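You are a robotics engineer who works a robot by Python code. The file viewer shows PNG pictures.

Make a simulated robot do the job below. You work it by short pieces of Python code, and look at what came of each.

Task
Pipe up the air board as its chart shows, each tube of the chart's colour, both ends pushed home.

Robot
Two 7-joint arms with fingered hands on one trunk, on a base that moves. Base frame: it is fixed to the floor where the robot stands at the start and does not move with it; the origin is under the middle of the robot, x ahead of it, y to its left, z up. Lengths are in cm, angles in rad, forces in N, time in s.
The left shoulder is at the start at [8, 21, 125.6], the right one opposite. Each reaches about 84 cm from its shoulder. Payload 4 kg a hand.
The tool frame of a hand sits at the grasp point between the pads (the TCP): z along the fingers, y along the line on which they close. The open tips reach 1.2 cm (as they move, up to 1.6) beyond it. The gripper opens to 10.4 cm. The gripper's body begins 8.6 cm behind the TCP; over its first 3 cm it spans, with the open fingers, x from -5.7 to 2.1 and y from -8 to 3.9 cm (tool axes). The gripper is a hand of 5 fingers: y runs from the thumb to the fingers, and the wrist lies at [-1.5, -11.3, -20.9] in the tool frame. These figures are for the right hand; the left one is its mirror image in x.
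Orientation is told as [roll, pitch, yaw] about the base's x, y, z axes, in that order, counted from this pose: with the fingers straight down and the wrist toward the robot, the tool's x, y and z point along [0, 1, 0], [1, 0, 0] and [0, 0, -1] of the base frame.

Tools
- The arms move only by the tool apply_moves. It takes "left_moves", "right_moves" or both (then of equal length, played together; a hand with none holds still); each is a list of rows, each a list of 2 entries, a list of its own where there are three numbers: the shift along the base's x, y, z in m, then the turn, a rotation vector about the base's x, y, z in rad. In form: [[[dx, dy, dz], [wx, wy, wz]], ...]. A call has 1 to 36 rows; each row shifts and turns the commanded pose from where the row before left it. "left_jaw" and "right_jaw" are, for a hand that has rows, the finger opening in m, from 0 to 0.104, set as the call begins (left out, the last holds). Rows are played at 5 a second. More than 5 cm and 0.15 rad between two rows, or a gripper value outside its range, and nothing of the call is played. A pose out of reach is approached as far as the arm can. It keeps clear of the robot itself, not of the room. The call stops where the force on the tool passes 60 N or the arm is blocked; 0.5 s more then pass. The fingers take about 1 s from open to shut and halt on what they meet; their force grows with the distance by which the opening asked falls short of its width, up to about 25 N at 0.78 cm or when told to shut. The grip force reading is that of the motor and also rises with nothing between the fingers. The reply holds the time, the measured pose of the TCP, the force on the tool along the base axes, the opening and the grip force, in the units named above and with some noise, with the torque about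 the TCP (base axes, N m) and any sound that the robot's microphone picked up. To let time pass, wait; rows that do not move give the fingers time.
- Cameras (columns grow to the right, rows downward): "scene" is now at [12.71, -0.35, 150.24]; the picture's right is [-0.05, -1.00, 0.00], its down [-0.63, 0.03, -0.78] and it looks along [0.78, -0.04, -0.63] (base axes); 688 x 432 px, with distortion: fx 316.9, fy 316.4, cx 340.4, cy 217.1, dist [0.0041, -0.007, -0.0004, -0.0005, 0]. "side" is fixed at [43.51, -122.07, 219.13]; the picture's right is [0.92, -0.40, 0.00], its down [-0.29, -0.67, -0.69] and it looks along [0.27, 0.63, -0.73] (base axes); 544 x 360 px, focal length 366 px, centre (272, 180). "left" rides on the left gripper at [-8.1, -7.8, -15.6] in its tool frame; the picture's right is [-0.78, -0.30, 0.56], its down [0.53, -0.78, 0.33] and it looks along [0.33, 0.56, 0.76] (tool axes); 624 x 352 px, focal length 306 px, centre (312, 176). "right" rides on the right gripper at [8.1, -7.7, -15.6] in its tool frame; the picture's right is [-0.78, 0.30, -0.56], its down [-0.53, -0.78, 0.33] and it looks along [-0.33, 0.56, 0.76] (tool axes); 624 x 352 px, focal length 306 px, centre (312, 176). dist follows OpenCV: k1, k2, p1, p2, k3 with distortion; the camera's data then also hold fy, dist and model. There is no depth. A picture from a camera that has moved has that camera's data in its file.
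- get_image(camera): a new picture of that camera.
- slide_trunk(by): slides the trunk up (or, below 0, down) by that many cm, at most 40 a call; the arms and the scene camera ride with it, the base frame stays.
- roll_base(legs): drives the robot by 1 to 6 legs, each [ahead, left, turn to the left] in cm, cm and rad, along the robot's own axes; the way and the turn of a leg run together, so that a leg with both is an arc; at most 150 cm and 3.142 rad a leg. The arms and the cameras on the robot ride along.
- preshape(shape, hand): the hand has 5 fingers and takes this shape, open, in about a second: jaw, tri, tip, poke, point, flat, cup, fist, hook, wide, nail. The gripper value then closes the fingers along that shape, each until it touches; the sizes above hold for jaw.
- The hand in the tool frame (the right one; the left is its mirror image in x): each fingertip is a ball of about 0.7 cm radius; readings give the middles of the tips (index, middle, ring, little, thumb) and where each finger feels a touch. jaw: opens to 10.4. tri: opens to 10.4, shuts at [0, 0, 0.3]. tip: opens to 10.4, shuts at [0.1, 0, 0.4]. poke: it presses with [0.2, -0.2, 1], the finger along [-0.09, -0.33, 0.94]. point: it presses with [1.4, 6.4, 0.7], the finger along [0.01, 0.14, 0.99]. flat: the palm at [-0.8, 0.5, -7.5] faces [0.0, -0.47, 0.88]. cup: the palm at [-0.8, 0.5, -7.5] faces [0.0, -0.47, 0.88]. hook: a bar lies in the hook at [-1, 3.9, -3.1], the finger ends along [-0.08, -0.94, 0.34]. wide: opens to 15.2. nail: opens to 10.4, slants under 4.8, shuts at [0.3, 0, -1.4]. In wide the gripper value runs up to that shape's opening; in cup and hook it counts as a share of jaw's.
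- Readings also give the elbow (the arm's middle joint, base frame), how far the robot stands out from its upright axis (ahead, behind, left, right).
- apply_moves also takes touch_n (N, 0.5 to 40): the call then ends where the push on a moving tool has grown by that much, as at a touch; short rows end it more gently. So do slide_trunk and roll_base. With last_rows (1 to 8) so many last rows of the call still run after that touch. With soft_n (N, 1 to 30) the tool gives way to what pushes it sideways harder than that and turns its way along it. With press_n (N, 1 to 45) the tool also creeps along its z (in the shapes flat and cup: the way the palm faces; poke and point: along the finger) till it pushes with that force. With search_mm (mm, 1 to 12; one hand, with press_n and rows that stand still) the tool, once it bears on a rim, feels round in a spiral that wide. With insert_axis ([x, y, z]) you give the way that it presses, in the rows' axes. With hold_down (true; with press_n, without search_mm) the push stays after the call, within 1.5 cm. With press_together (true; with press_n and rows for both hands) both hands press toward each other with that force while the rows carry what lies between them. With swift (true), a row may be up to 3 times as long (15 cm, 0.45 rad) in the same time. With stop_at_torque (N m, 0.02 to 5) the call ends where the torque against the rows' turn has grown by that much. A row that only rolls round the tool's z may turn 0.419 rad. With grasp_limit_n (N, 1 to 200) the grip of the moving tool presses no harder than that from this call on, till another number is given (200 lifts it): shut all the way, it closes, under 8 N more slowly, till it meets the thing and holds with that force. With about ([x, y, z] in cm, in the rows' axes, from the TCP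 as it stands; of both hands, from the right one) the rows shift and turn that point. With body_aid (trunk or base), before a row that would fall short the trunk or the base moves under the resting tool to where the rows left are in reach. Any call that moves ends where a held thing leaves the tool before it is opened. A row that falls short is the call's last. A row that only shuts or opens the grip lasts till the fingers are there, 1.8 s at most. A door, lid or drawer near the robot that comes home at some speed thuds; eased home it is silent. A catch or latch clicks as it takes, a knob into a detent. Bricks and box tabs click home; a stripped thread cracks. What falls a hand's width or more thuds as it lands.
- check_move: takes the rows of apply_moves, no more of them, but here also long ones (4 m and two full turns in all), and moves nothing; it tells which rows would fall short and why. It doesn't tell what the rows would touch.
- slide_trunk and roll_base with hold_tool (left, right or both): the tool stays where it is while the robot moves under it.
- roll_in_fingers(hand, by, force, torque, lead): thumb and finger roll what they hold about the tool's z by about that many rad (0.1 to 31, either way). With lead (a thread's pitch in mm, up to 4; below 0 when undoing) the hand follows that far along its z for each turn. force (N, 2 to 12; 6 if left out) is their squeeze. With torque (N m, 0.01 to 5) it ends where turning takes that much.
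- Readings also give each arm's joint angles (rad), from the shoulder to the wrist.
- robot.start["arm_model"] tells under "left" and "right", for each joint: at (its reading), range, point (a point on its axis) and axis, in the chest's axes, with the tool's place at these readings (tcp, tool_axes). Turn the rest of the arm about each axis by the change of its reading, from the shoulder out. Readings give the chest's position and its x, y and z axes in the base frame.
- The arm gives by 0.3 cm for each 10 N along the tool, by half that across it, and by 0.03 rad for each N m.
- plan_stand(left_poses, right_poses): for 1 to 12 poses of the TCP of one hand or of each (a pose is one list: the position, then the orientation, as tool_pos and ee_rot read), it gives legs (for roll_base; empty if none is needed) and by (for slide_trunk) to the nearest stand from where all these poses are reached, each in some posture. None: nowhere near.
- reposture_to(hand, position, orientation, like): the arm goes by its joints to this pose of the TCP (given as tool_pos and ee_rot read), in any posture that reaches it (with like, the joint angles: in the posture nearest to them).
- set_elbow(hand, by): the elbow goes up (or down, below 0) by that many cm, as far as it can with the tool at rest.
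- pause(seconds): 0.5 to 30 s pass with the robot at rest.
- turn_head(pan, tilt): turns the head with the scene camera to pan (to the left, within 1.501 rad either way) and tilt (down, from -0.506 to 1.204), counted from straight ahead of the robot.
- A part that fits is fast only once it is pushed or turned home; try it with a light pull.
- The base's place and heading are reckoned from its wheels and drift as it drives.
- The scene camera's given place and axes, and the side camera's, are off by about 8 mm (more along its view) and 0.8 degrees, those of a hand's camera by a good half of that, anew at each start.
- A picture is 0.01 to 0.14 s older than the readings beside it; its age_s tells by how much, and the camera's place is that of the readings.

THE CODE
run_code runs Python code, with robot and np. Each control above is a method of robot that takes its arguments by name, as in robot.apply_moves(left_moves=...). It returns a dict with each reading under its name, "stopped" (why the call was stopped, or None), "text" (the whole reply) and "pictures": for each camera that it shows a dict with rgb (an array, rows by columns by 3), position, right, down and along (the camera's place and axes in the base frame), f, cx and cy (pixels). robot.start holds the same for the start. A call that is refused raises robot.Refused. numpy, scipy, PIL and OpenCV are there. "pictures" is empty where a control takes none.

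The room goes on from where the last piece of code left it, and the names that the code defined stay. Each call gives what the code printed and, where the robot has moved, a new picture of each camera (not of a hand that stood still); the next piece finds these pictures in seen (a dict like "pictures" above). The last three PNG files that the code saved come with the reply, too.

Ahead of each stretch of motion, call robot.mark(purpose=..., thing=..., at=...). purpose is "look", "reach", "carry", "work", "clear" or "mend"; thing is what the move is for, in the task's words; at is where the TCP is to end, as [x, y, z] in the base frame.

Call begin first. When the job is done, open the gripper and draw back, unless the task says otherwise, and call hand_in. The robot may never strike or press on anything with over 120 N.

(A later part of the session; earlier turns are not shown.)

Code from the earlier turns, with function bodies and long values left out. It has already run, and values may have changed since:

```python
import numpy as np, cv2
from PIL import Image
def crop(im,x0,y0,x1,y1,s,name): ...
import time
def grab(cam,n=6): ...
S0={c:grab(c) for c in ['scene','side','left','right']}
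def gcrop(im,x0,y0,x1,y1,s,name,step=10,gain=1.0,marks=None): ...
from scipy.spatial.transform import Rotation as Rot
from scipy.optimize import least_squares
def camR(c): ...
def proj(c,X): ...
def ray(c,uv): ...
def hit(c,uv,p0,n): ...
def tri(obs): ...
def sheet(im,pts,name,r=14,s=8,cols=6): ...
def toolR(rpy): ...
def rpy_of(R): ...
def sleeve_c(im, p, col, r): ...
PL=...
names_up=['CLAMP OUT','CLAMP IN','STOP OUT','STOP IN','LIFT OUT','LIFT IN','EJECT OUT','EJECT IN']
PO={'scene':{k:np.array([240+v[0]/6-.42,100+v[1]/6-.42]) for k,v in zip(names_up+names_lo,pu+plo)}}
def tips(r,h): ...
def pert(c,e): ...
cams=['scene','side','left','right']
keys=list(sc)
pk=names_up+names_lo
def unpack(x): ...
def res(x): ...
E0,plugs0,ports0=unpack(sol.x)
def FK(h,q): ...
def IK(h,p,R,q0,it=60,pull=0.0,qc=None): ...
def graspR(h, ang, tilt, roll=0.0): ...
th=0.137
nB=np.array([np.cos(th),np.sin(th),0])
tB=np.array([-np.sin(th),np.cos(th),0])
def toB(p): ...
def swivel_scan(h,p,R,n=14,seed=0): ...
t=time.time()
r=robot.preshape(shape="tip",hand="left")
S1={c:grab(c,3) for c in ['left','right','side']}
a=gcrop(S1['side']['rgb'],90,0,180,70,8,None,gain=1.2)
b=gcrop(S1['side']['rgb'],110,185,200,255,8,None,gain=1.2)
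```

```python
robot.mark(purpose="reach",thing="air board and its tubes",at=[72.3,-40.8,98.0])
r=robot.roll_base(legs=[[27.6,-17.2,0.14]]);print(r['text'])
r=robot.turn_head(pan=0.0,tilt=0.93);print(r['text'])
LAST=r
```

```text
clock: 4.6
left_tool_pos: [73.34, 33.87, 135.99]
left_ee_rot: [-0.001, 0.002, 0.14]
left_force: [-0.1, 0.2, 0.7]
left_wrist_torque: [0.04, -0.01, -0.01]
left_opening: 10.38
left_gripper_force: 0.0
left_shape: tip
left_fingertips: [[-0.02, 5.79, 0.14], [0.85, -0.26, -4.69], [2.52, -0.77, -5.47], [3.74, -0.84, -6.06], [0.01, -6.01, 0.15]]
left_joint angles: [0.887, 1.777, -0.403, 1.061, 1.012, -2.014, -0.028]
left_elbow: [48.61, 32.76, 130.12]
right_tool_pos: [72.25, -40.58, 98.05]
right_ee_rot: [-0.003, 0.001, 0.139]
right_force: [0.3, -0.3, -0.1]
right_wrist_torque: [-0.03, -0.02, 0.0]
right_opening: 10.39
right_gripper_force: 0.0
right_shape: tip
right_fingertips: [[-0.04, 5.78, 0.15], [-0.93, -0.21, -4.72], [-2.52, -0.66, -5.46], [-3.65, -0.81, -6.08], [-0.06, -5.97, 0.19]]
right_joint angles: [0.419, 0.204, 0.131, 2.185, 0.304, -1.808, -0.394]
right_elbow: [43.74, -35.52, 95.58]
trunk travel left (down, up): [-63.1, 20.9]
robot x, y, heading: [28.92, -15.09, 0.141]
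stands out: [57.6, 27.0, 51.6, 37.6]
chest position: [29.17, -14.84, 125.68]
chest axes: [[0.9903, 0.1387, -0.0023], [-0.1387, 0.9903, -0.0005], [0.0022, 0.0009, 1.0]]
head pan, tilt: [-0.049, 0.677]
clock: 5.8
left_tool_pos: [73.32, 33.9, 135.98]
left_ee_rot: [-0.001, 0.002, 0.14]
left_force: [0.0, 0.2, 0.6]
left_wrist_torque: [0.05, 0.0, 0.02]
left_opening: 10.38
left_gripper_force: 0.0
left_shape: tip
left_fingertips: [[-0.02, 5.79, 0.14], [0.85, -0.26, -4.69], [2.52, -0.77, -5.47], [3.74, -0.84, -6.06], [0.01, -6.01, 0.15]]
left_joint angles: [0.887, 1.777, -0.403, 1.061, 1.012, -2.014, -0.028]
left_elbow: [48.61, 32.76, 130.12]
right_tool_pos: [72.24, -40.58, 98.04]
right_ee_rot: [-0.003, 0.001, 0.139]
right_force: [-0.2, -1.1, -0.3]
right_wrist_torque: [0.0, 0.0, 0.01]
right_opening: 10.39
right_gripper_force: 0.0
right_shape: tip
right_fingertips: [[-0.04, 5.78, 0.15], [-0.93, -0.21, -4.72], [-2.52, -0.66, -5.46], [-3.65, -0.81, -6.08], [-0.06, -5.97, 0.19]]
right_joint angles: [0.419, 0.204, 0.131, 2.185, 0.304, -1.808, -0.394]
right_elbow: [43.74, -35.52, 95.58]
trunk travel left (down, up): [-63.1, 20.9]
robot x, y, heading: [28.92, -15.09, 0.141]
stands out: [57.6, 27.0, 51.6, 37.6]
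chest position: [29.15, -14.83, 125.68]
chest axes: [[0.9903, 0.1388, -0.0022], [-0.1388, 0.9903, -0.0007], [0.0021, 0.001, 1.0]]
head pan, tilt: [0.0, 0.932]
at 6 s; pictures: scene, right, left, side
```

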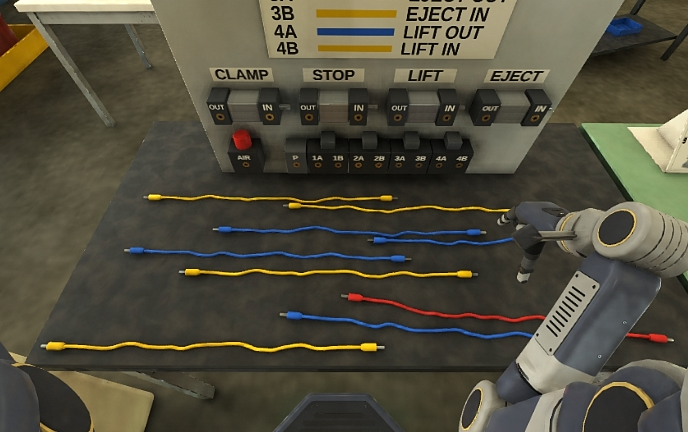

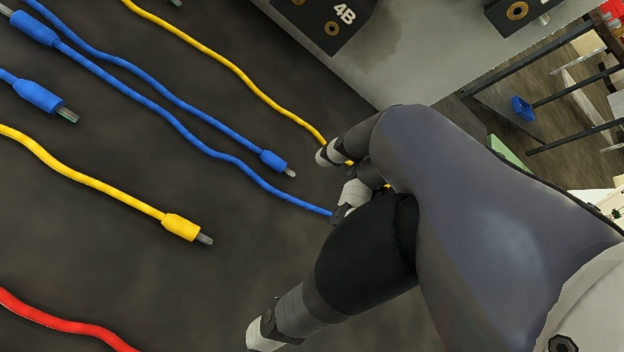

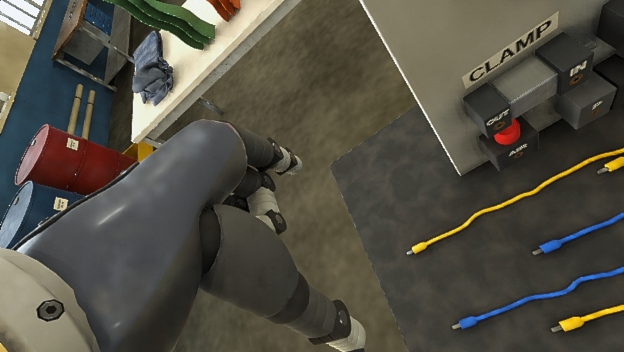

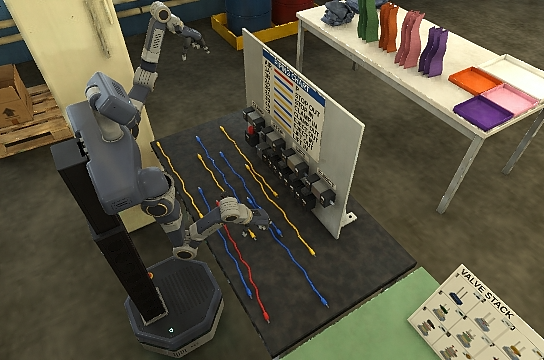

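```python
S2={c:grab(c,5) for c in ['scene','left','right']}
for c in S2: print(c,{a:b for a,b in S2[c].items() if a not in('rgb','reading')})
gcrop(S2['scene']['rgb'],195,60,570,185,4.3,'a.png',step=20,gain=1.4)
gcrop(S2['right']['rgb'],0,0,340,270,4.5,'b.png',step=20,gain=1.2)
gcrop(S2['left']['rgb'],380,0,624,352,4,'c.png',step=20,gain=1.2)
```

```text
scene {'position': array([ 40.09, -13.32, 148.03]), 'right': array([ 0.139, -0.99 ,  0.001]), 'down': array([-0.796, -0.112, -0.595]), 'along': array([ 0.589,  0.082, -0.804]), 'f': 316.9, 'cx': 340.4, 'cy': 217.1, 'fy': 316.4, 'dist': array([ 0.004, -0.007, -0.   , -0.001,  0.   ]), 'model': 'radial', 'age_s': 0.034}
left {'position': array([ 66.85,  24.74, 151.71]), 'right': array([-0.186, -0.811, -0.555]), 'down': array([-0.845,  0.421, -0.331]), 'along': array([ 0.502,  0.407, -0.763]), 'f': 305.9, 'cx': 312.0, 'cy': 176.0, 'age_s': 0.032}
right {'position': array([ 63.57, -33.49, 113.69]), 'right': array([ 0.403, -0.725,  0.558]), 'down': array([-0.695, -0.639, -0.329]), 'along': array([ 0.595, -0.256, -0.762]), 'f': 305.9, 'cx': 312.0, 'cy': 176.0, 'age_s': 0.043}
at 6 s; pictures: a.png, b.png, c.png
```

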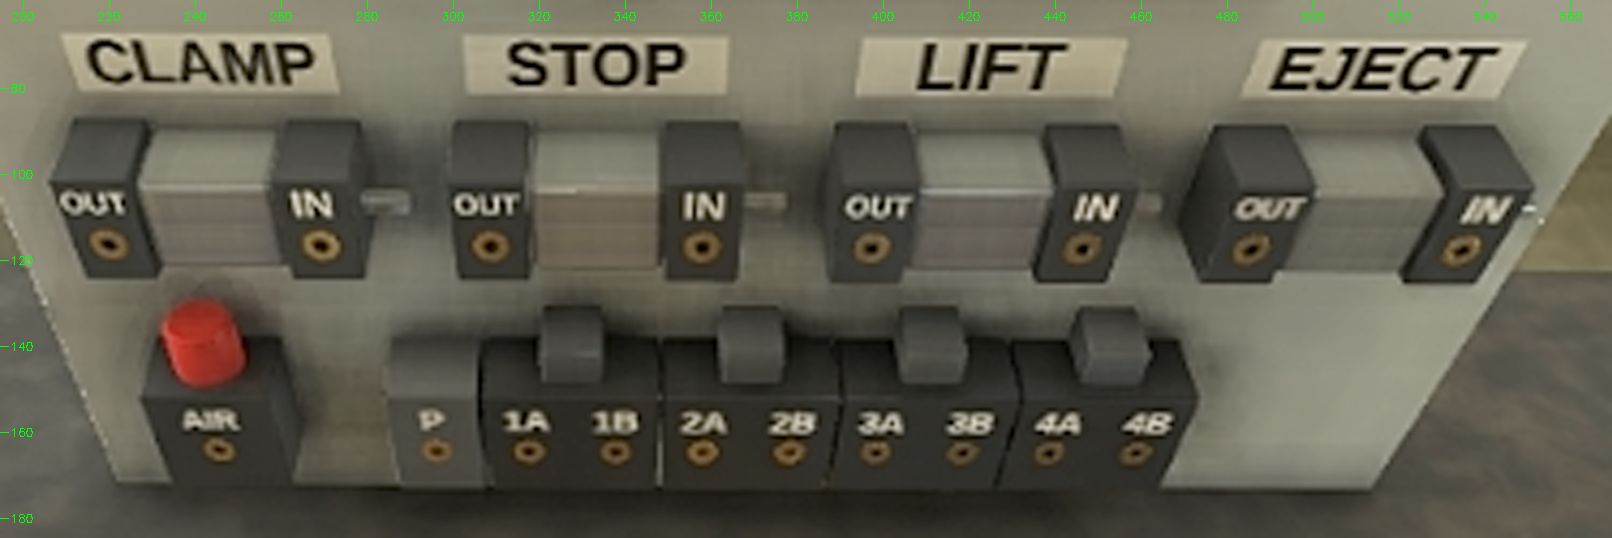

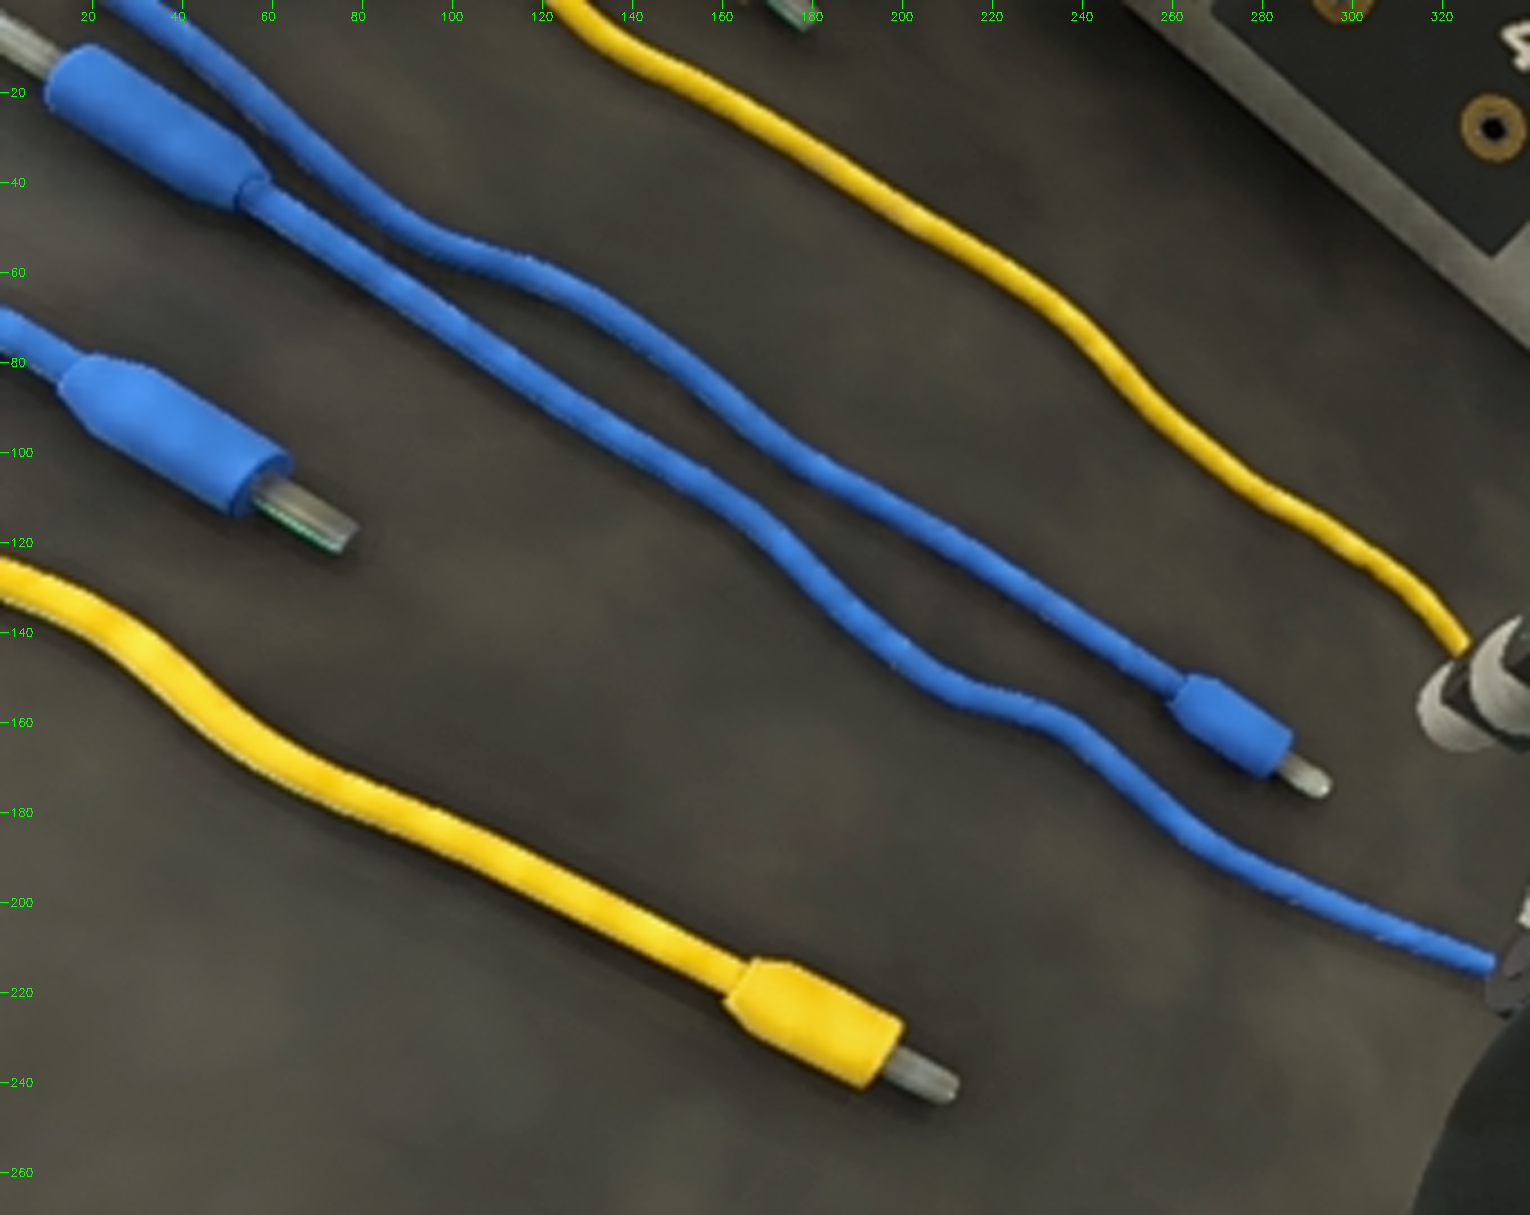

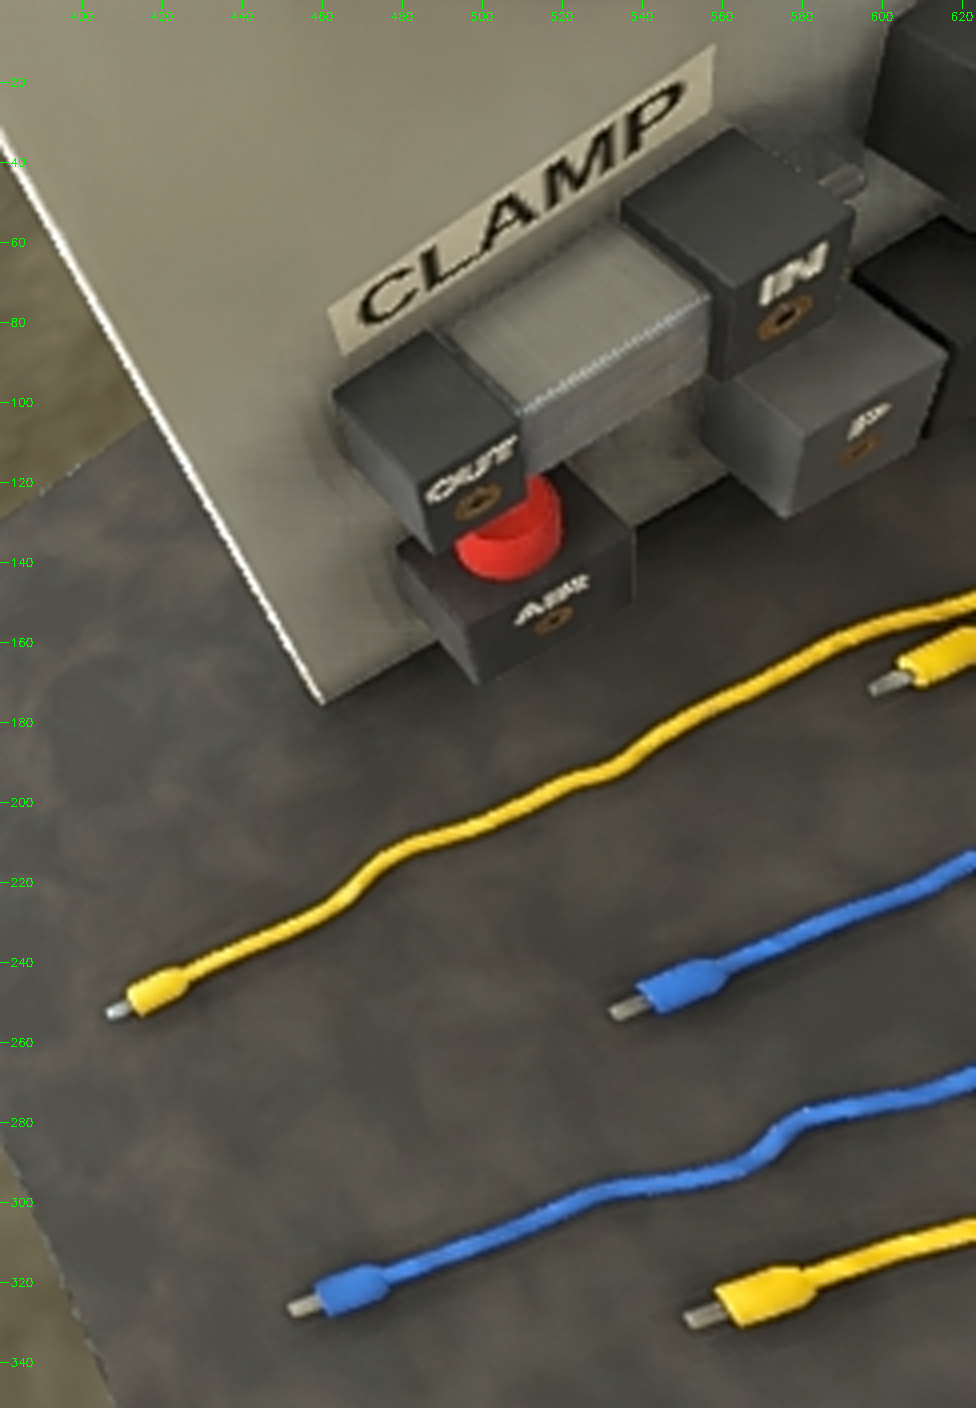

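```python
from scipy.ndimage import map_coordinates, gaussian_filter
from scipy.spatial import ConvexHull
SH=dict(Rs=0.75,Lc=2.2,Lt=0.8,Rt=0.45,Ru=0.35,Rn=0.3,Ln=1.4)
def score(im,col):
    a=im.astype(float)
    return {'Y':(a[...,0]+a[...,1])/2-a[...,2],'B':a[...,2]-a[...,0],'R':a[...,0]-a[...,1]}[col]
def circ(P,a,r,n=24):
    u=np.cross(a,[0.01,0.02,1.]);u/=np.linalg.norm(u);v=np.cross(a,u);t=np.arange(n)*2*np.pi/n
    return P+r*(np.cos(t)[:,None]*u+np.sin(t)[:,None]*v)
def hull(c,F,a,secs):
    p=proj(c,np.vstack([circ(F+a*d,a,r) for d,r in secs]));H=ConvexHull(p);return p[H.vertices],H.equations
def parts(c,F,a,S=None,tl=2.0):
    S=S or SH;L=S['Lc']+S['Lt']
    return [hull(c,F,a,[(0,S['Rs']),(-S['Lc'],S['Rs']),(-L,S['Rt'])]),hull(c,F,a,[(-L,S['Ru']),(-L-tl,S['Ru'])]),hull(c,F,a,[(0,S['Rn']),(S['Ln']-0.15,S['Rn']),(S['Ln'],S['Rn']-0.1)])]
def sdist(H,p): return (p@H[1][:,:2].T+H[1][:,2]).max(1)
def samp(H,step):
    V=H[0];W=np.roll(V,-1,0);L=np.linalg.norm(W-V,axis=1);cs=np.r_[0,np.cumsum(L)]
    s=np.arange(0,cs[-1],step);i=np.clip(np.searchsorted(cs,s,side='right')-1,0,len(V)-1)
    d=(W-V)[i]/L[i,None];return V[i]+d*(s-cs[i])[:,None],np.stack([d[:,1],-d[:,0]],1)
def edges(c,sc_im,F,a,rng=3.0,mask=None,tl=2.0,S=None):
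    Ps=parts(c,F,a,S,tl);Pl=parts(c,F,a,S,tl+3);out=[]
    ref=np.percentile(map_coordinates(sc_im,proj(c,[F-a*d for d in np.linspace(0.3,4,12)])[:,::-1].T,order=1,mode='nearest'),75)
    for j in(0,1):
        p,n=samp(Ps[j],0.8)
        ok=sdist(Ps[1-j],p)>0.8
        if j==1: ok&=sdist(Pl[1],p)>-0.2
        else: ok&=sdist(Ps[2],p)>0.6
        p,n=p[ok],n[ok];t=np.arange(-rng,rng+.01,0.25)
        for pi,ni in zip(p,n):
            q=pi+t[:,None]*ni
            if q.min()<1 or q[:,0].max()>sc_im.shape[1]-2 or q[:,1].max()>sc_im.shape[0]-2:continue
            v=map_coordinates(sc_im,q[:,::-1].T,order=1)
            g=np.gradient(v);k=np.argmin(g);lo=v[k:k+10].min();hi=v[max(0,k-9):k+1].max()
            if hi-lo<0.45*ref or lo>0.3*ref:continue
            m=(hi+lo)/2;cr=np.where((v[:-1]>=m)&(v[1:]<m))[0]
            if not len(cr):continue
            i=cr[np.argmin(abs(cr-k))];e=pi+(t[i]+0.25*(v[i]-m)/(v[i]-v[i+1]))*ni
            if mask is not None and mask[int(round(e[1])),int(round(e[0]))]:continue
            out.append((e[0],e[1],j))
    return np.array(out).reshape(-1,3)
def eres(c,E,F,a,S=None):
    Ps=parts(c,F,a,S,6.0)
    return np.r_[sdist(Ps[0],E[E[:,2]==0,:2]),sdist(Ps[1],E[E[:,2]==1,:2])]
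def avec(ang,pit=0.): return np.array([np.cos(ang)*np.cos(pit),np.sin(ang)*np.cos(pit),np.sin(pit)])
def fit_table(c,col,F,ang,rngs=(5,3,2.5),mask=None,tl=2.0):
    s=score(c['rgb'],col);x=np.array([F[0],F[1],ang,0.])
    for rg in rngs:
        E=edges(c,s,np.r_[x[:2],F[2]],avec(x[2]),rg,mask,tl)
        if len(E)<6: return None
        so=least_squares(lambda x:np.r_[eres(c,E,np.r_[x[:2],F[2]],avec(x[2]))-x[3],x[3]*3],x,loss='soft_l1',f_scale=0.4,diff_step=None,x_scale=[1,1,.3,1]);x=so.x
    return np.r_[x[:2],F[2]],x[2],np.sqrt(np.mean(so.fun**2)),E,x[3]
def overlay(c,items,name=None,r=30,s=8,pts=None,cen=None,gain=1.2):
    if cen is None: cen=proj(c,items[0][0]-items[0][1]*0.8)[0]
    x0=int(round(cen[0]))-r;y0=int(round(cen[1]))-r
    pad=cv2.copyMakeBorder(c['rgb'],400,400,400,400,cv2.BORDER_CONSTANT)
    a=cv2.resize(pad[y0+400:y0+400+2*r,x0+400:x0+400+2*r],None,fx=s,fy=s,interpolation=cv2.INTER_CUBIC)
    a=np.ascontiguousarray(np.clip(255*(a/255.)**(1/gain),0,255).astype(np.uint8))
    tr=lambda p:np.round(((np.array(p)-[x0,y0]+.5)*s-.5)).astype(np.int32)
    for F,ax in items:
        for H in parts(c,F,ax): cv2.polylines(a,[tr(H[0])],True,(255,0,255),1,cv2.LINE_AA)
    if pts is not None:
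        for p in pts: cv2.circle(a,tuple(int(v) for v in tr(p[:2])),1,(0,255,0),-1)
    if name: Image.fromarray(a).save(name)
    return a
def tile(ts,name,cols=4):
    h=max(t.shape[0] for t in ts);w=max(t.shape[1] for t in ts)
    ts=[np.pad(t,((0,h-t.shape[0]),(0,w-t.shape[1]),(0,0))) for t in ts];cols=min(cols,len(ts))
    while len(ts)%cols: ts.append(np.zeros_like(ts[0]))
    Image.fromarray(np.vstack([np.hstack(ts[i:i+cols]) for i in range(0,len(ts),cols)])).save(name)
def init_from_px(c,uv_c,ang,z=87.05):
    return hit(c,uv_c,[0,0,z],[0,0,1])+avec(ang)*1.35
cR=pert(S2['right'],E0['right']);ts=[];fits={}
for k,uv in{'Y3R':(181,227),'B3R':(39,95),'B1R':(273,160),'B2L':(34,27)}.items():
    ang=th+(np.pi/2 if k[-1]=='L' else -np.pi/2)
    f=fit_table(cR,k[0],init_from_px(cR,uv,ang),ang);fits[k]=f
    print(k,f[0]-avec(f[1])*1.35,plugs0[k],f[1]-ang,f[2],f[4]);ts.append(overlay(cR,[(f[0],avec(f[1]))],r=48,s=7,pts=f[3]))
tile(ts,'a.png',2)
def rs(x):
    S=dict(SH,Rs=x[0],Lc=x[1],Lt=x[2],Rt=x[3],Ru=x[4]);return np.concatenate([eres(cR,f[3],np.r_[x[5+3*i:7+3*i],87.05],avec(x[7+3*i]),S) for i,f in enumerate(fits.values())])
so=least_squares(rs,np.r_[.75,2.2,.8,.45,.35,np.concatenate([np.r_[f[0][:2],f[1]] for f in fits.values()])],loss='soft_l1',f_scale=.4);print(so.x[:5],np.sqrt(np.mean(so.fun**2)))
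```

```text
Y3R [ 71.8   -35.079  87.05 ] [ 71.663 -35.631  87.064] 0.0064653871080251335 0.2437395709746805 -0.7893492109463957
B3R [ 73.498 -21.408  87.05 ] [ 73.411 -21.603  87.064] -0.026204381157189705 0.23868402264364613 -0.8452975800605864
B1R [ 82.742 -38.044  87.05 ] [ 82.742 -38.677  87.064] 0.008543337961892217 0.2150055005455359 -0.6220343254080216
B2L [ 77.528 -17.149  87.05 ] [ 77.668 -17.711  87.064] -0.005688607189703765 0.2664214674109253 -0.8457607626163641
[0.68  2.185 0.698 0.402 0.302] 0.10679927780477702
at 6 s; pictures: a.png
```

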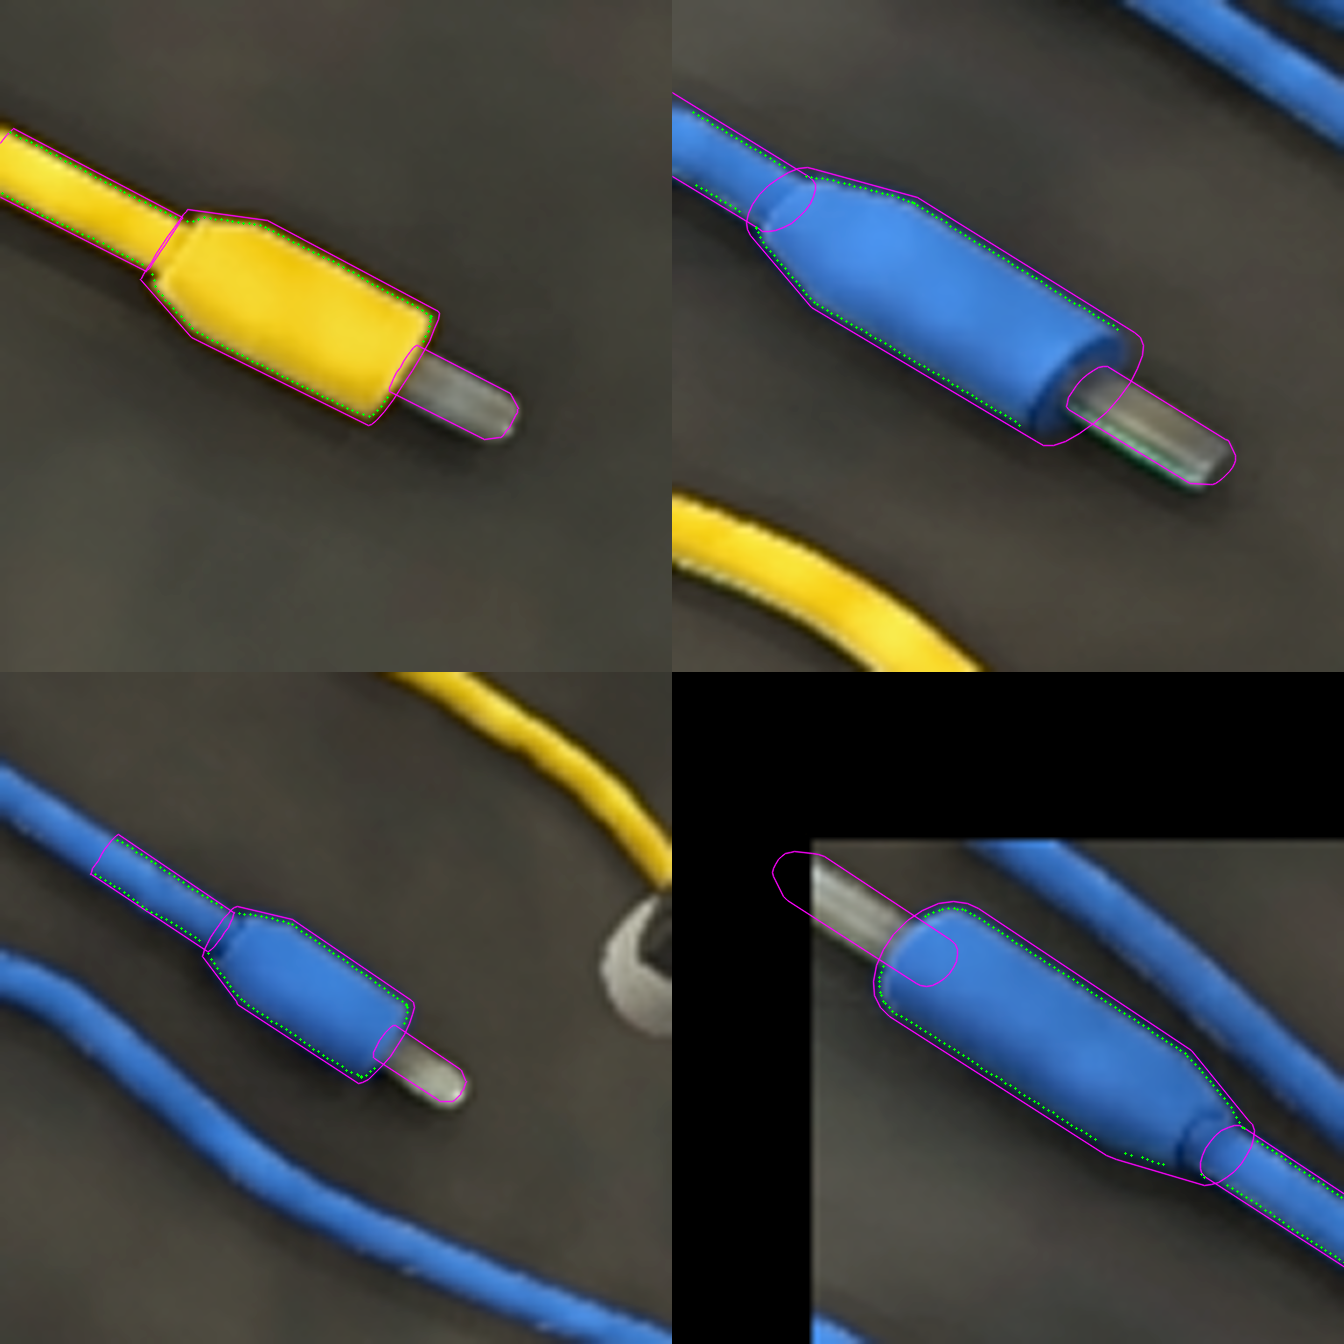

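```python
SH.update(Rs=0.69,Lc=2.2,Lt=0.7,Rt=0.4,Ru=0.3,Rn=0.3,Ln=1.45)
ez=np.array([0,0,1.])
def port_px(c,X,search=1.2,Ro=0.68,dbg=False):
    im=c['rgb'].astype(float);s=im[...,0]-im[...,2]
    h=0.05;g=np.arange(-(search+1.2),search+1.2+1e-6,h);U,V=np.meshgrid(g,g)
    p=proj(c,X+U.ravel()[:,None]*-tB+V.ravel()[:,None]*-ez)
    W=map_coordinates(s,p[:,::-1].T,order=1,mode='constant',cval=0).reshape(U.shape).astype(np.float32)
    gt=np.arange(-1.2,1.2+1e-6,h);rr=np.hypot(*np.meshgrid(gt,gt));Tm=gaussian_filter(((rr<Ro)&(rr>0.33)).astype(np.float32),1.5)
    M=cv2.matchTemplate(W,Tm,cv2.TM_CCOEFF_NORMED);i,j=np.unravel_index(np.argmax(M),M.shape)
    if not(0<i<M.shape[0]-1 and 0<j<M.shape[1]-1): return None,0
    f=lambda a,b,d:0.5*(a-d)/(a-2*b+d)
    u=-search+(j+f(*M[i,j-1:j+2]))*h;v=-search+(i+f(*M[i-1:i+2,j]))*h
    Xp=X-u*tB-v*ez;uv=proj(c,Xp)[0];e=proj(c,circ(Xp,nB,0.8,8))
    if e.min()<0 or e[:,0].max()>im.shape[1]-1 or e[:,1].max()>im.shape[0]-1: return None,0
    return uv,float(M[i,j])
OBS=[]  # views: cam, data, stand, ports{}, plugs{}
def add_view(cam,d,stand,Eg,ports,plugs,skip=(),thr=0.8,search=1.2,show=None):
    c=pert(d,Eg[cam]);o=dict(cam=cam,d={k:v for k,v in d.items() if k!='reading'},stand=stand,ports={},plugs={});ts=[]
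    H,Wd=d['rgb'].shape[:2]
    for k,X in ports.items():
        if k in skip or (X-c['position'])@c['along']<5:continue
        uv=proj(c,X)[0]
        if not(0<uv[0]<Wd and 0<uv[1]<H):continue
        uv,q=port_px(c,X,search)
        if q>thr:o['ports'][k]=uv
    for k,(M,ang) in plugs.items():
        if k in skip or (M-c['position'])@c['along']<5:continue
        uv=proj(c,M)[0]
        if not(8<uv[0]<Wd-8 and 8<uv[1]<H-8):continue
        f=fit_table(c,k[0],M+avec(ang)*1.35,ang,rngs=(5,4,3,2.5))
        if f is None:continue
        n=len(samp(parts(c,f[0],avec(f[1]))[0],0.8)[0]);fr=(f[3][:,2]==0).sum()/n
        if f[2]<0.35 and fr>0.55 and abs(f[4])<0.7:
            o['plugs'][k]=proj(c,f[0]-avec(f[1])*1.35)[0];o.setdefault('ang',{})[k]=f[1]
    OBS.append(o);return o
PLG={k:(v,th+(np.pi/2 if k[-1]=='L' else -np.pi/2)) for k,v in plugs0.items()}
for cam in['scene','left','right']:
    for stand,S in[(0,S0),(1,S2)]:
        o=add_view(cam,S[cam],stand,E0,ports0,PLG,search=1.5,thr=0.7)
        print(cam,stand,list(o['ports']),{k:round(float(v-PLG[k][1]),3) for k,v in o.get('ang',{}).items()})
OBS.append(dict(cam='side',d=S0['side'],stand=0,ports=PO['side'],plugs=PL['side']))
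ts=[]
for o in OBS[:6]:
    a=np.ascontiguousarray(o['d']['rgb'].copy());a=cv2.resize(a,None,fx=1.2,fy=1.2)
    for p in list(o['ports'].values())+list(o['plugs'].values()): cv2.drawMarker(a,(int(p[0]*1.2+.6),int(p[1]*1.2+.6)),(255,0,255),cv2.MARKER_CROSS,5,1)
    ts.append(a)
tile(ts,'a.png',2)
```

```text
scene 0 ['CLAMP OUT', 'CLAMP IN', 'STOP OUT', 'STOP IN', 'LIFT OUT', 'LIFT IN', 'EJECT OUT', 'EJECT IN', 'AIR', 'P', '1A', '1B', '2A', '2B', '3A', '3B', '4A', '4B'] {'Y1L': -0.059, 'B3R': 0.002, 'Y3L': -0.039, 'Y3R': 0.025, 'RL': -0.19, 'RR': -0.099, 'B4R': -0.045, 'Y4L': -0.027, 'Y4R': 0.017}
scene 1 ['CLAMP OUT', 'CLAMP IN', 'STOP OUT', 'STOP IN', 'LIFT OUT', 'LIFT IN', 'EJECT OUT', 'EJECT IN', 'AIR', 'P', '1A', '1B', '2A', '2B', '3A', '3B', '4A', '4B'] {'Y1L': 0.0, 'Y1R': 0.012, 'Y2L': 0.015, 'B1R': 0.031, 'B3R': -0.014, 'Y3R': 0.02, 'RL': -0.151, 'RR': -0.125, 'B4L': -0.097, 'Y4L': -0.007, 'Y4R': 0.01}
left 0 ['CLAMP OUT', 'AIR'] {'Y1L': -0.019, 'Y2L': -0.039, 'B1L': -0.019, 'B3L': -0.042, 'Y3L': -0.016, 'Y4L': -0.01}
left 1 ['CLAMP OUT', 'CLAMP IN', 'P'] {'Y1L': -0.002, 'B1L': -0.004, 'B3L': -0.026, 'Y3L': -0.005}
right 0 [] {'Y2R': 0.051, 'B1R': 0.042, 'Y3R': 0.024, 'Y4R': 0.016}
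right 1 ['EJECT IN', '4B'] {'B1R': 0.009, 'B2L': -0.005, 'B3R': -0.025, 'Y3R': 0.006}
at 6 s; pictures: a.png
```

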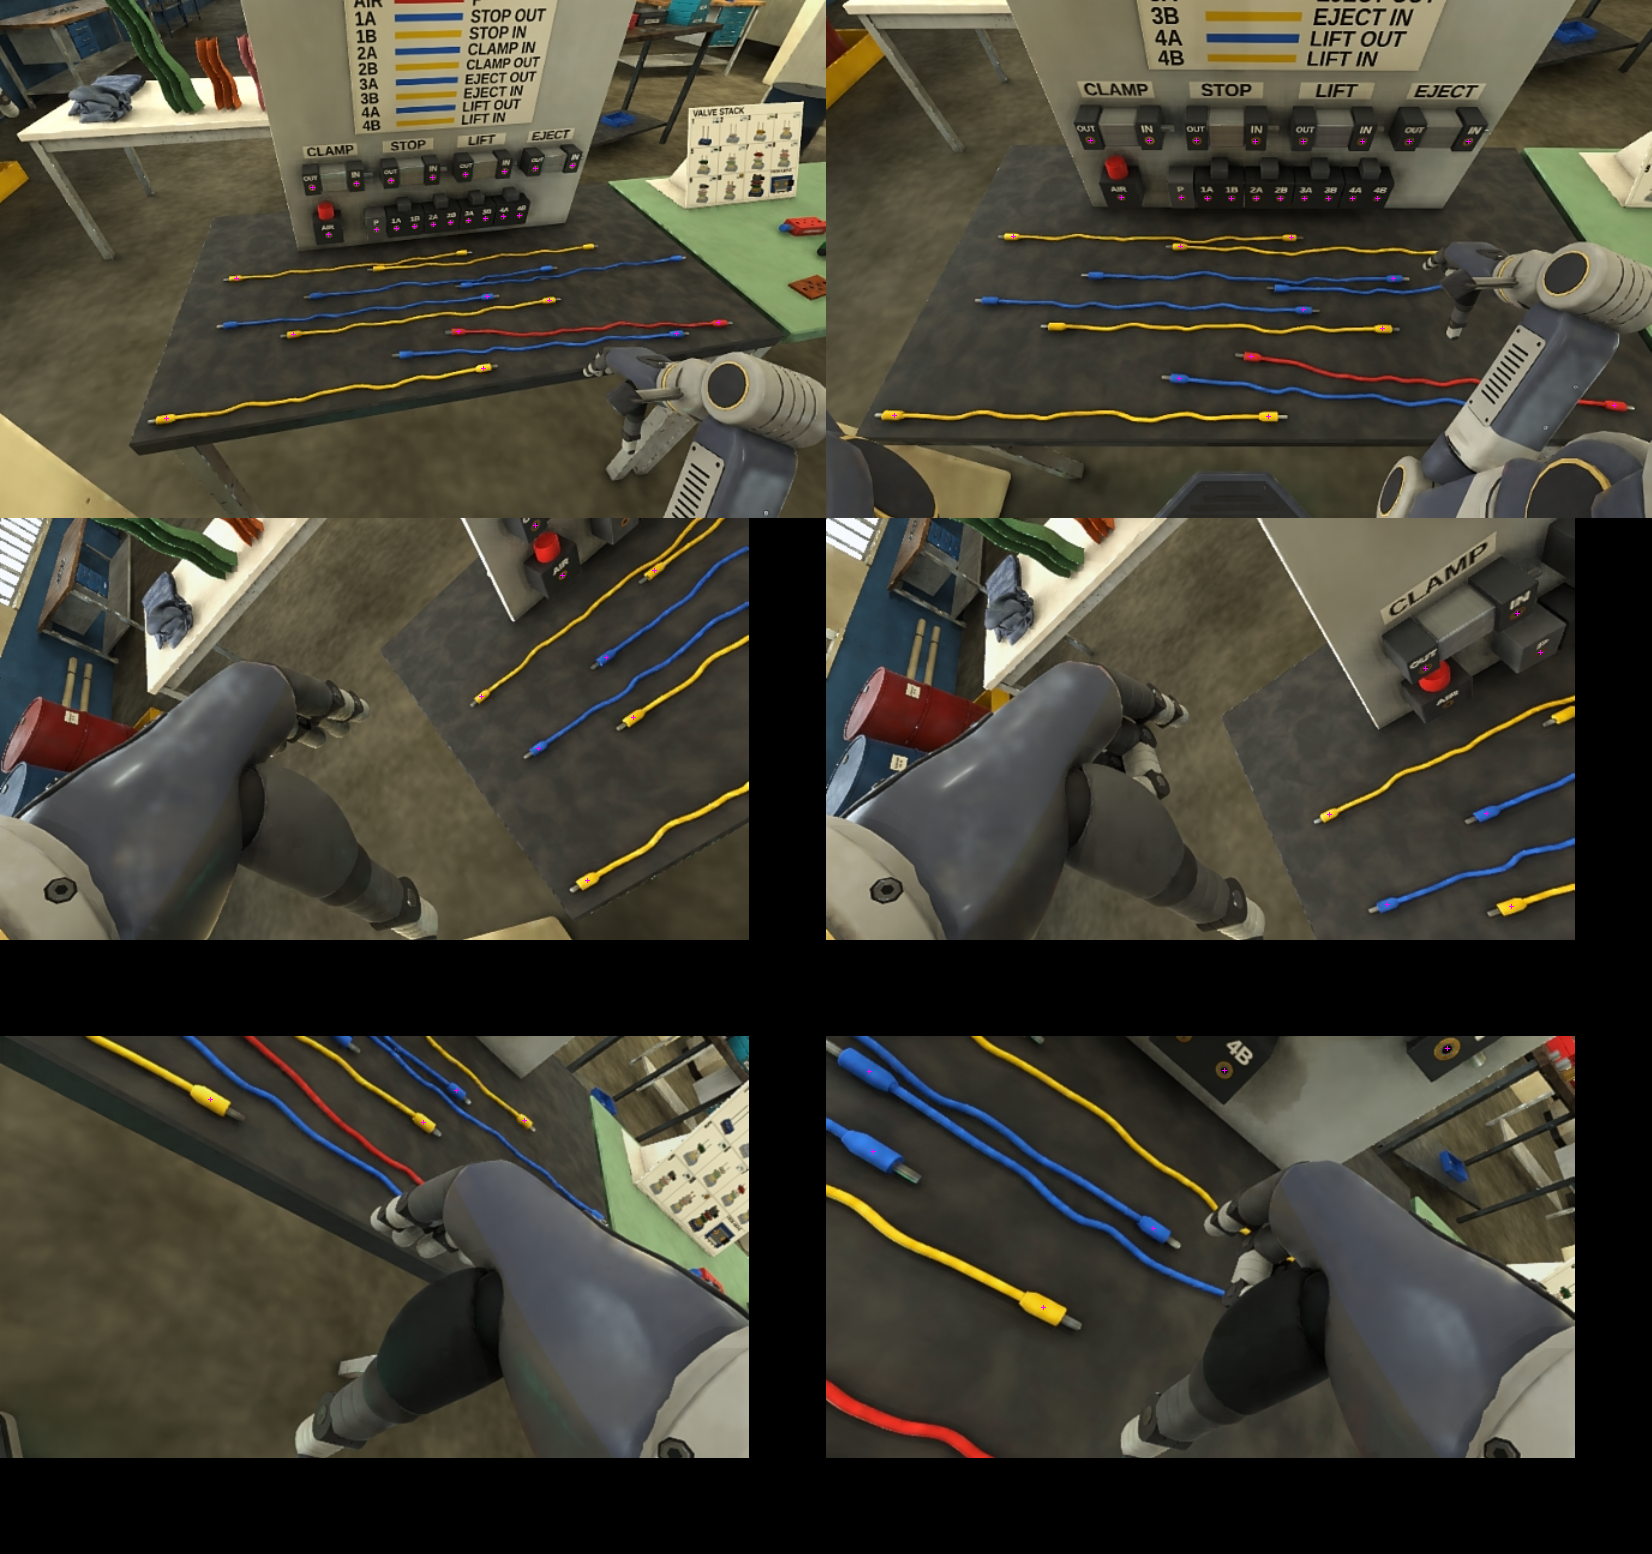

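```python
for o,S in[(OBS[0],S0),(OBS[1],S2)]:
    c=pert(S['scene'],E0['scene'])
    for k,(M,ang) in PLG.items():
        if k in o['plugs'] or (o['stand']==1 and k in('Y2R','B2R','B4R')):continue
        f=fit_table(c,k[0],M+avec(ang)*1.35,ang,rngs=(4,3,3,2.5))
        if f is not None:
            print(k,f[0]-avec(f[1])*1.35-M,round(f[1]-ang,3),round(f[2],2),len(f[3]),round(f[4],2))
            if f[2]<0.45 and len(f[3])>20:o['plugs'][k]=proj(c,f[0]-avec(f[1])*1.35)[0]
SUP=np.array([32,22,14,4,-4,-14,-22,-32.]);SLO=np.array([30,18,13,8.2,3.4,-1.4,-6.2,-11,-15.8,-20.6])
EXTRA=[]  # callables(P)->residual list
def mkP(x):
    P=dict(E={c:x[6*i:6*i+6] for i,c in enumerate(cams)},zt=x[24],th=x[25],n=x[26],s=x[27],zu=x[28],zl=x[29],du=x[30],odo=x[31:34],ds=x[34:52])
    n=avec(P['th']);t=np.array([-n[1],n[0],0]);s=np.r_[SUP,SLO]+P['s']+P['ds']
    P['ports']={k:n*(P['n']+(P['du'] if i<8 else 0))+t*s[i]+ez*(P['zu'] if i<8 else P['zl']) for i,k in enumerate(pk)}
    P['plugs']={k:np.r_[x[52+2*i:54+2*i],P['zt']] for i,k in enumerate(keys)}
    return P
def viewcam(o,P,e=None):
    c=pert(o['d'],P['E'][o['cam']])
    if e is not None: c=pert(c,e)
    if o['stand']==0:
        Rz=Rot.from_rotvec([0,0,P['odo'][2]]).as_matrix();c['position']=Rz@c['position']+np.r_[P['odo'][:2],0]
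        for a in('right','down','along'):c[a]=Rz@c[a]
    return c
def ba_res(x,detail=False):
    P=mkP(x);r=[];det=[]
    for c in cams:
        f=1 if c in('scene','side') else 0.6
        r+=[P['E'][c][:3]/np.array([.6,.6,.8])/f,P['E'][c][3:]/0.011/f]
    r+=[P['odo']/np.array([.5,.5,.006]),P['ds']/0.03,[P['du']/0.05]]
    for i,o in enumerate(OBS):
        e=x[88+6*i:94+6*i];c=viewcam(o,P,e);r+=[e/np.array([.03,.03,.03,.001,.001,.001])]
        X=[P['ports'][k] for k in o['ports']]+[P['plugs'][k] for k in o['plugs']]
        if not X:continue
        U=np.array(list(o['ports'].values())+list(o['plugs'].values()));d=proj(c,X)-U
        sg=0.6 if o['cam']=='side' else 0.3
        r.append(d.ravel()/sg);det.append((i,o['cam'],len(X),round(float(np.sqrt((d**2).mean())),2)))
    for f in EXTRA:r.append(f(P))
    return det if detail else np.concatenate(r)
XB=np.r_[np.concatenate([E0[c] for c in cams]),87.05,0.137,91.05,-26.8+12.6,107.47,94.0,0,0,0,0,np.zeros(18),np.array([plugs0[k][:2] for k in keys]).ravel()]
XB[26]=np.mean([v@nB for v in ports0.values()]);XB[27]=np.mean([ports0[k]@tB for k in names_up])
def run_ba(verbose=True):
    global XB,PB,th,nB,tB,COV
    x=np.r_[XB,np.zeros(88+6*len(OBS)-len(XB))]
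    so=least_squares(ba_res,x,loss='soft_l1',x_scale='jac',max_nfev=25);XB=so.x;PB=mkP(XB)
    COV=np.linalg.pinv(so.jac.T@so.jac);sd_=np.sqrt(np.diag(COV))
    th=PB['th'];nB=avec(th);tB=np.array([-nB[1],nB[0],0])
    if verbose:
        for i,c in enumerate(cams):print(c,PB['E'][c][:3],PB['E'][c][3:]*1000,'sd',sd_[6*i:6*i+3],sd_[6*i+3:6*i+6]*1000)
        print('zt,th,n,s,zu,zl,du',XB[24:31],'sd',sd_[24:31],'odo',PB['odo']);print('ds',PB['ds']);print(ba_res(XB,True))
run_ba()
for k,v in PB['plugs'].items():print(k,toB(v))
```

```text
Y1R [ 0.268 -1.297  0.   ] 0.053 0.37 26 0.16
Y2L [ 0.433 -0.137  0.   ] -0.2 0.28 27 0.26
Y2R [-0.105  0.35   0.   ] 0.058 0.36 32 -0.02
B1L [-0.021  0.033  0.   ] -0.047 0.39 45 -0.03
B1R [0.024 0.107 0.   ] 0.059 0.39 36 -0.09
B2L [0.423 0.763 0.   ] -0.125 0.62 37 0.98
B2R [0.007 0.249 0.   ] 0.025 0.39 35 -0.03
B3L [ 0.014 -0.21   0.   ] -0.085 0.39 50 -0.14
B4L [-0.01   0.151  0.   ] -0.127 0.37 50 -0.05
B1L [-0.182  0.219  0.   ] -0.04 0.36 55 -0.15
B2L [-0.192  0.616  0.   ] -0.06 0.29 37 -0.35
B3L [-0.182  0.199  0.   ] -0.062 0.39 59 -0.22
Y3L [-0.168  0.149  0.   ] -0.01 0.36 61 -0.23
scene [ 0.082  0.734 -0.521] [16.104 -3.166  1.855] sd [0.311 0.313 0.303] [2.501 2.57  2.552]
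side [-0.011  0.131  0.328] [10.105 -1.009 -2.966] sd [0.491 0.52  0.453] [3.361 3.148 4.196]
left [-0.013 -0.058  0.034] [-3.023 -0.025  1.   ] sd [0.279 0.272 0.315] [2.927 2.956 2.851]
right [0.508 0.303 0.753] [ 0.909  2.284 -6.162] sd [0.289 0.279 0.318] [3.312 2.986 3.476]
zt,th,n,s,zu,zl,du [ 86.908   0.139  90.986 -26.528 107.488  94.032   0.046] sd [0.3   0.004 0.284 0.378 0.297 0.3   0.05 ] odo [-0.069  0.179  0.004]
ds [-0.002  0.023  0.005  0.01   0.002  0.01   0.01   0.014  0.001 -0.005 -0.008 -0.012 -0.013 -0.007 -0.005 -0.01  -0.013  0.003]
[(0, 'scene', 35, 0.37), (1, 'scene', 33, 0.16), (2, 'left', 8, 0.13), (3, 'left', 7, 0.11), (4, 'right', 4, 0.11), (5, 'right', 6, 0.12), (6, 'side', 30, 0.41)]
Y1L [86.814 26.811 86.908]
Y1R [ 86.783 -30.805  86.908]
Y2L [84.358 -7.922 86.908]
Y2R [ 83.191 -64.954  86.908]
B1L [77.299  7.56  86.908]
B1R [ 76.67  -49.487  86.908]
B2L [ 74.496 -27.902  86.908]
B2R [ 74.452 -84.765  86.908]
B3L [71.642 25.581 86.908]
B3R [ 69.841 -31.539  86.908]
Y3L [66.539 12.102 86.908]
Y3R [ 66.156 -44.979  86.908]
RL [ 60.997 -21.899  86.908]
RR [ 53.051 -78.446  86.908]
B4L [ 57.295 -10.021  86.908]
B4R [ 52.13  -67.107  86.908]
Y4L [51.528 33.003 86.908]
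Y4R [ 51.481 -24.136  86.908]
at 6 s; pictures: none, as the robot has not moved
```

```python
from scipy.interpolate import CubicSpline, PchipInterpolator
from scipy.spatial.transform import Slerp
def W(n,s,z): return nB*n+tB*s+ez*z
def pose(h,r=None):
    r=r or LAST;return np.array(r[h+'_tool_pos'],float),toolR(r[h+'_ee_rot'])
def path(p0,R0_,wps,v=4.2,w=0.13,N=None,smooth=True):
    P=np.array([p0]+[np.array(x[0],float) for x in wps]);Rs=Rot.from_matrix([R0_]+[x[1] for x in wps])
    d=np.maximum(np.linalg.norm(np.diff(P,axis=0),axis=1)/v,(Rs[1:]*Rs[:-1].inv()).magnitude()/w)+1e-6
    u=np.r_[0,np.cumsum(d)];Bm=np.array([nB,tB,ez])
    sp=PchipInterpolator(u,P@Bm.T) if len(P)>2 and smooth else (lambda t:np.stack([np.interp(t,u,(P@Bm.T)[:,i]) for i in range(3)],1))
    sl=Slerp(u,Rs);n=N or int(np.ceil(u[-1]))+1
    while True:
        wt=np.ones(n)
        if n>=4: wt[0]=0.55;wt[-1]=0.35;wt[-2]=0.75
        t=np.clip(np.r_[0,np.cumsum(wt)]/wt.sum()*u[-1],0,u[-1]);Q=sp(t)@Bm;RR=sl(t)
        dp=np.diff(Q,axis=0);dw=(RR[1:]*RR[:-1].inv()).as_rotvec()
        if N or (np.linalg.norm(dp,axis=1).max()<=min(4.9,v*1.15) and np.linalg.norm(dw,axis=1).max()<=min(0.148,w*1.14)):break
        n+=1
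    return [[(a/100).tolist(),b.tolist()] for a,b in zip(dp,dw)]
ZROW=[[0,0,0],[0,0,0]]
def brief(r,hs=('left','right')):
    s='t=%.1f stopped=%s'%(r['clock'],r['stopped'])
    for h in hs:
        p,R=pose(h,r);F=np.array(r[h+'_force'])
        s+='\n %s B%s rpy%s F_B%s tq%s open %.2f grip %.1f tips %s q%s elbB%s'%(h,toB(p),r[h+'_ee_rot'],toB(F).round(1),r[h+'_wrist_torque'],r[h+'_opening'],r[h+'_gripper_force'],[r[h+'_fingertips'][i] for i in(0,4)],r[h+'_joint angles'],toB(np.array(r[h+'_elbow'])).round(0))
    std=set(robot.start.keys())
    for k in r:
        if k not in std: s+='\n  %s: %s'%(k,r[k])
    print(s)
def rows_for(moves,**kw):
    rows={h:path(*pose(h),w_,**kw) for h,w_ in moves.items()};n=max(len(x) for x in rows.values())
    kw2=dict(kw);kw2['N']=n
    return {h:(x if len(x)==n else path(*pose(h),moves[h],**kw2)) for h,x in rows.items()}
def go(moves,jaw={},v=4.2,w=0.13,check=False,hold=0,smooth=True,**kw):
    global LAST
    rows=rows_for(moves,v=v,w=w,smooth=smooth)
    a={h+'_moves':x+[ZROW]*hold for h,x in rows.items()}
    if check:
        r=robot.check_move(**a);print(len(list(a.values())[0]),'rows:',r['text']);return r
    a.update({h+'_jaw':j/100 for h,j in jaw.items()})
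    LAST=robot.apply_moves(**a,**kw);brief(LAST,list(moves));return LAST
TILT=np.radians(45)
Rg=graspR('right',th-np.pi/2+0.012,TILT)
go({'right':[(W(76,-39,97),Slerp([0,1],Rot.from_matrix([pose('right')[1],Rg]))(0.6).as_matrix()),(W(82.5,-29.5,92.5),Rg)]},check=True)
go({'right':[(W(82.5,-29.5,92.5),Rg),(W(86.8,-30.8,87.3),Rg),(W(83,-29,94),graspR('right',th-np.pi/4,TILT)),(W(85,-27.9,94.3),graspR('right',th,TILT)),(W(89.5,-27.9,94.3),graspR('right',th,TILT))]},check=True)
```

```text
8 rows: every row is in reach
right fingertips at the last pose, as now bent (base frame): [[91.5, -17.1, 92.4], [85.1, -15.3, 96.5], [84.7, -15.9, 98.2], [84.7, -16.3, 99.5], [79.8, -18.9, 92.4]]
29 rows: every row is in reach
right fingertips at the last pose, as now bent (base frame): [[91.8, -9.6, 94.2], [89.8, -16.0, 98.3], [90.5, -16.3, 100.0], [90.9, -16.3, 101.3], [93.4, -21.2, 94.2]]
at 6 s; pictures: scene, side
```

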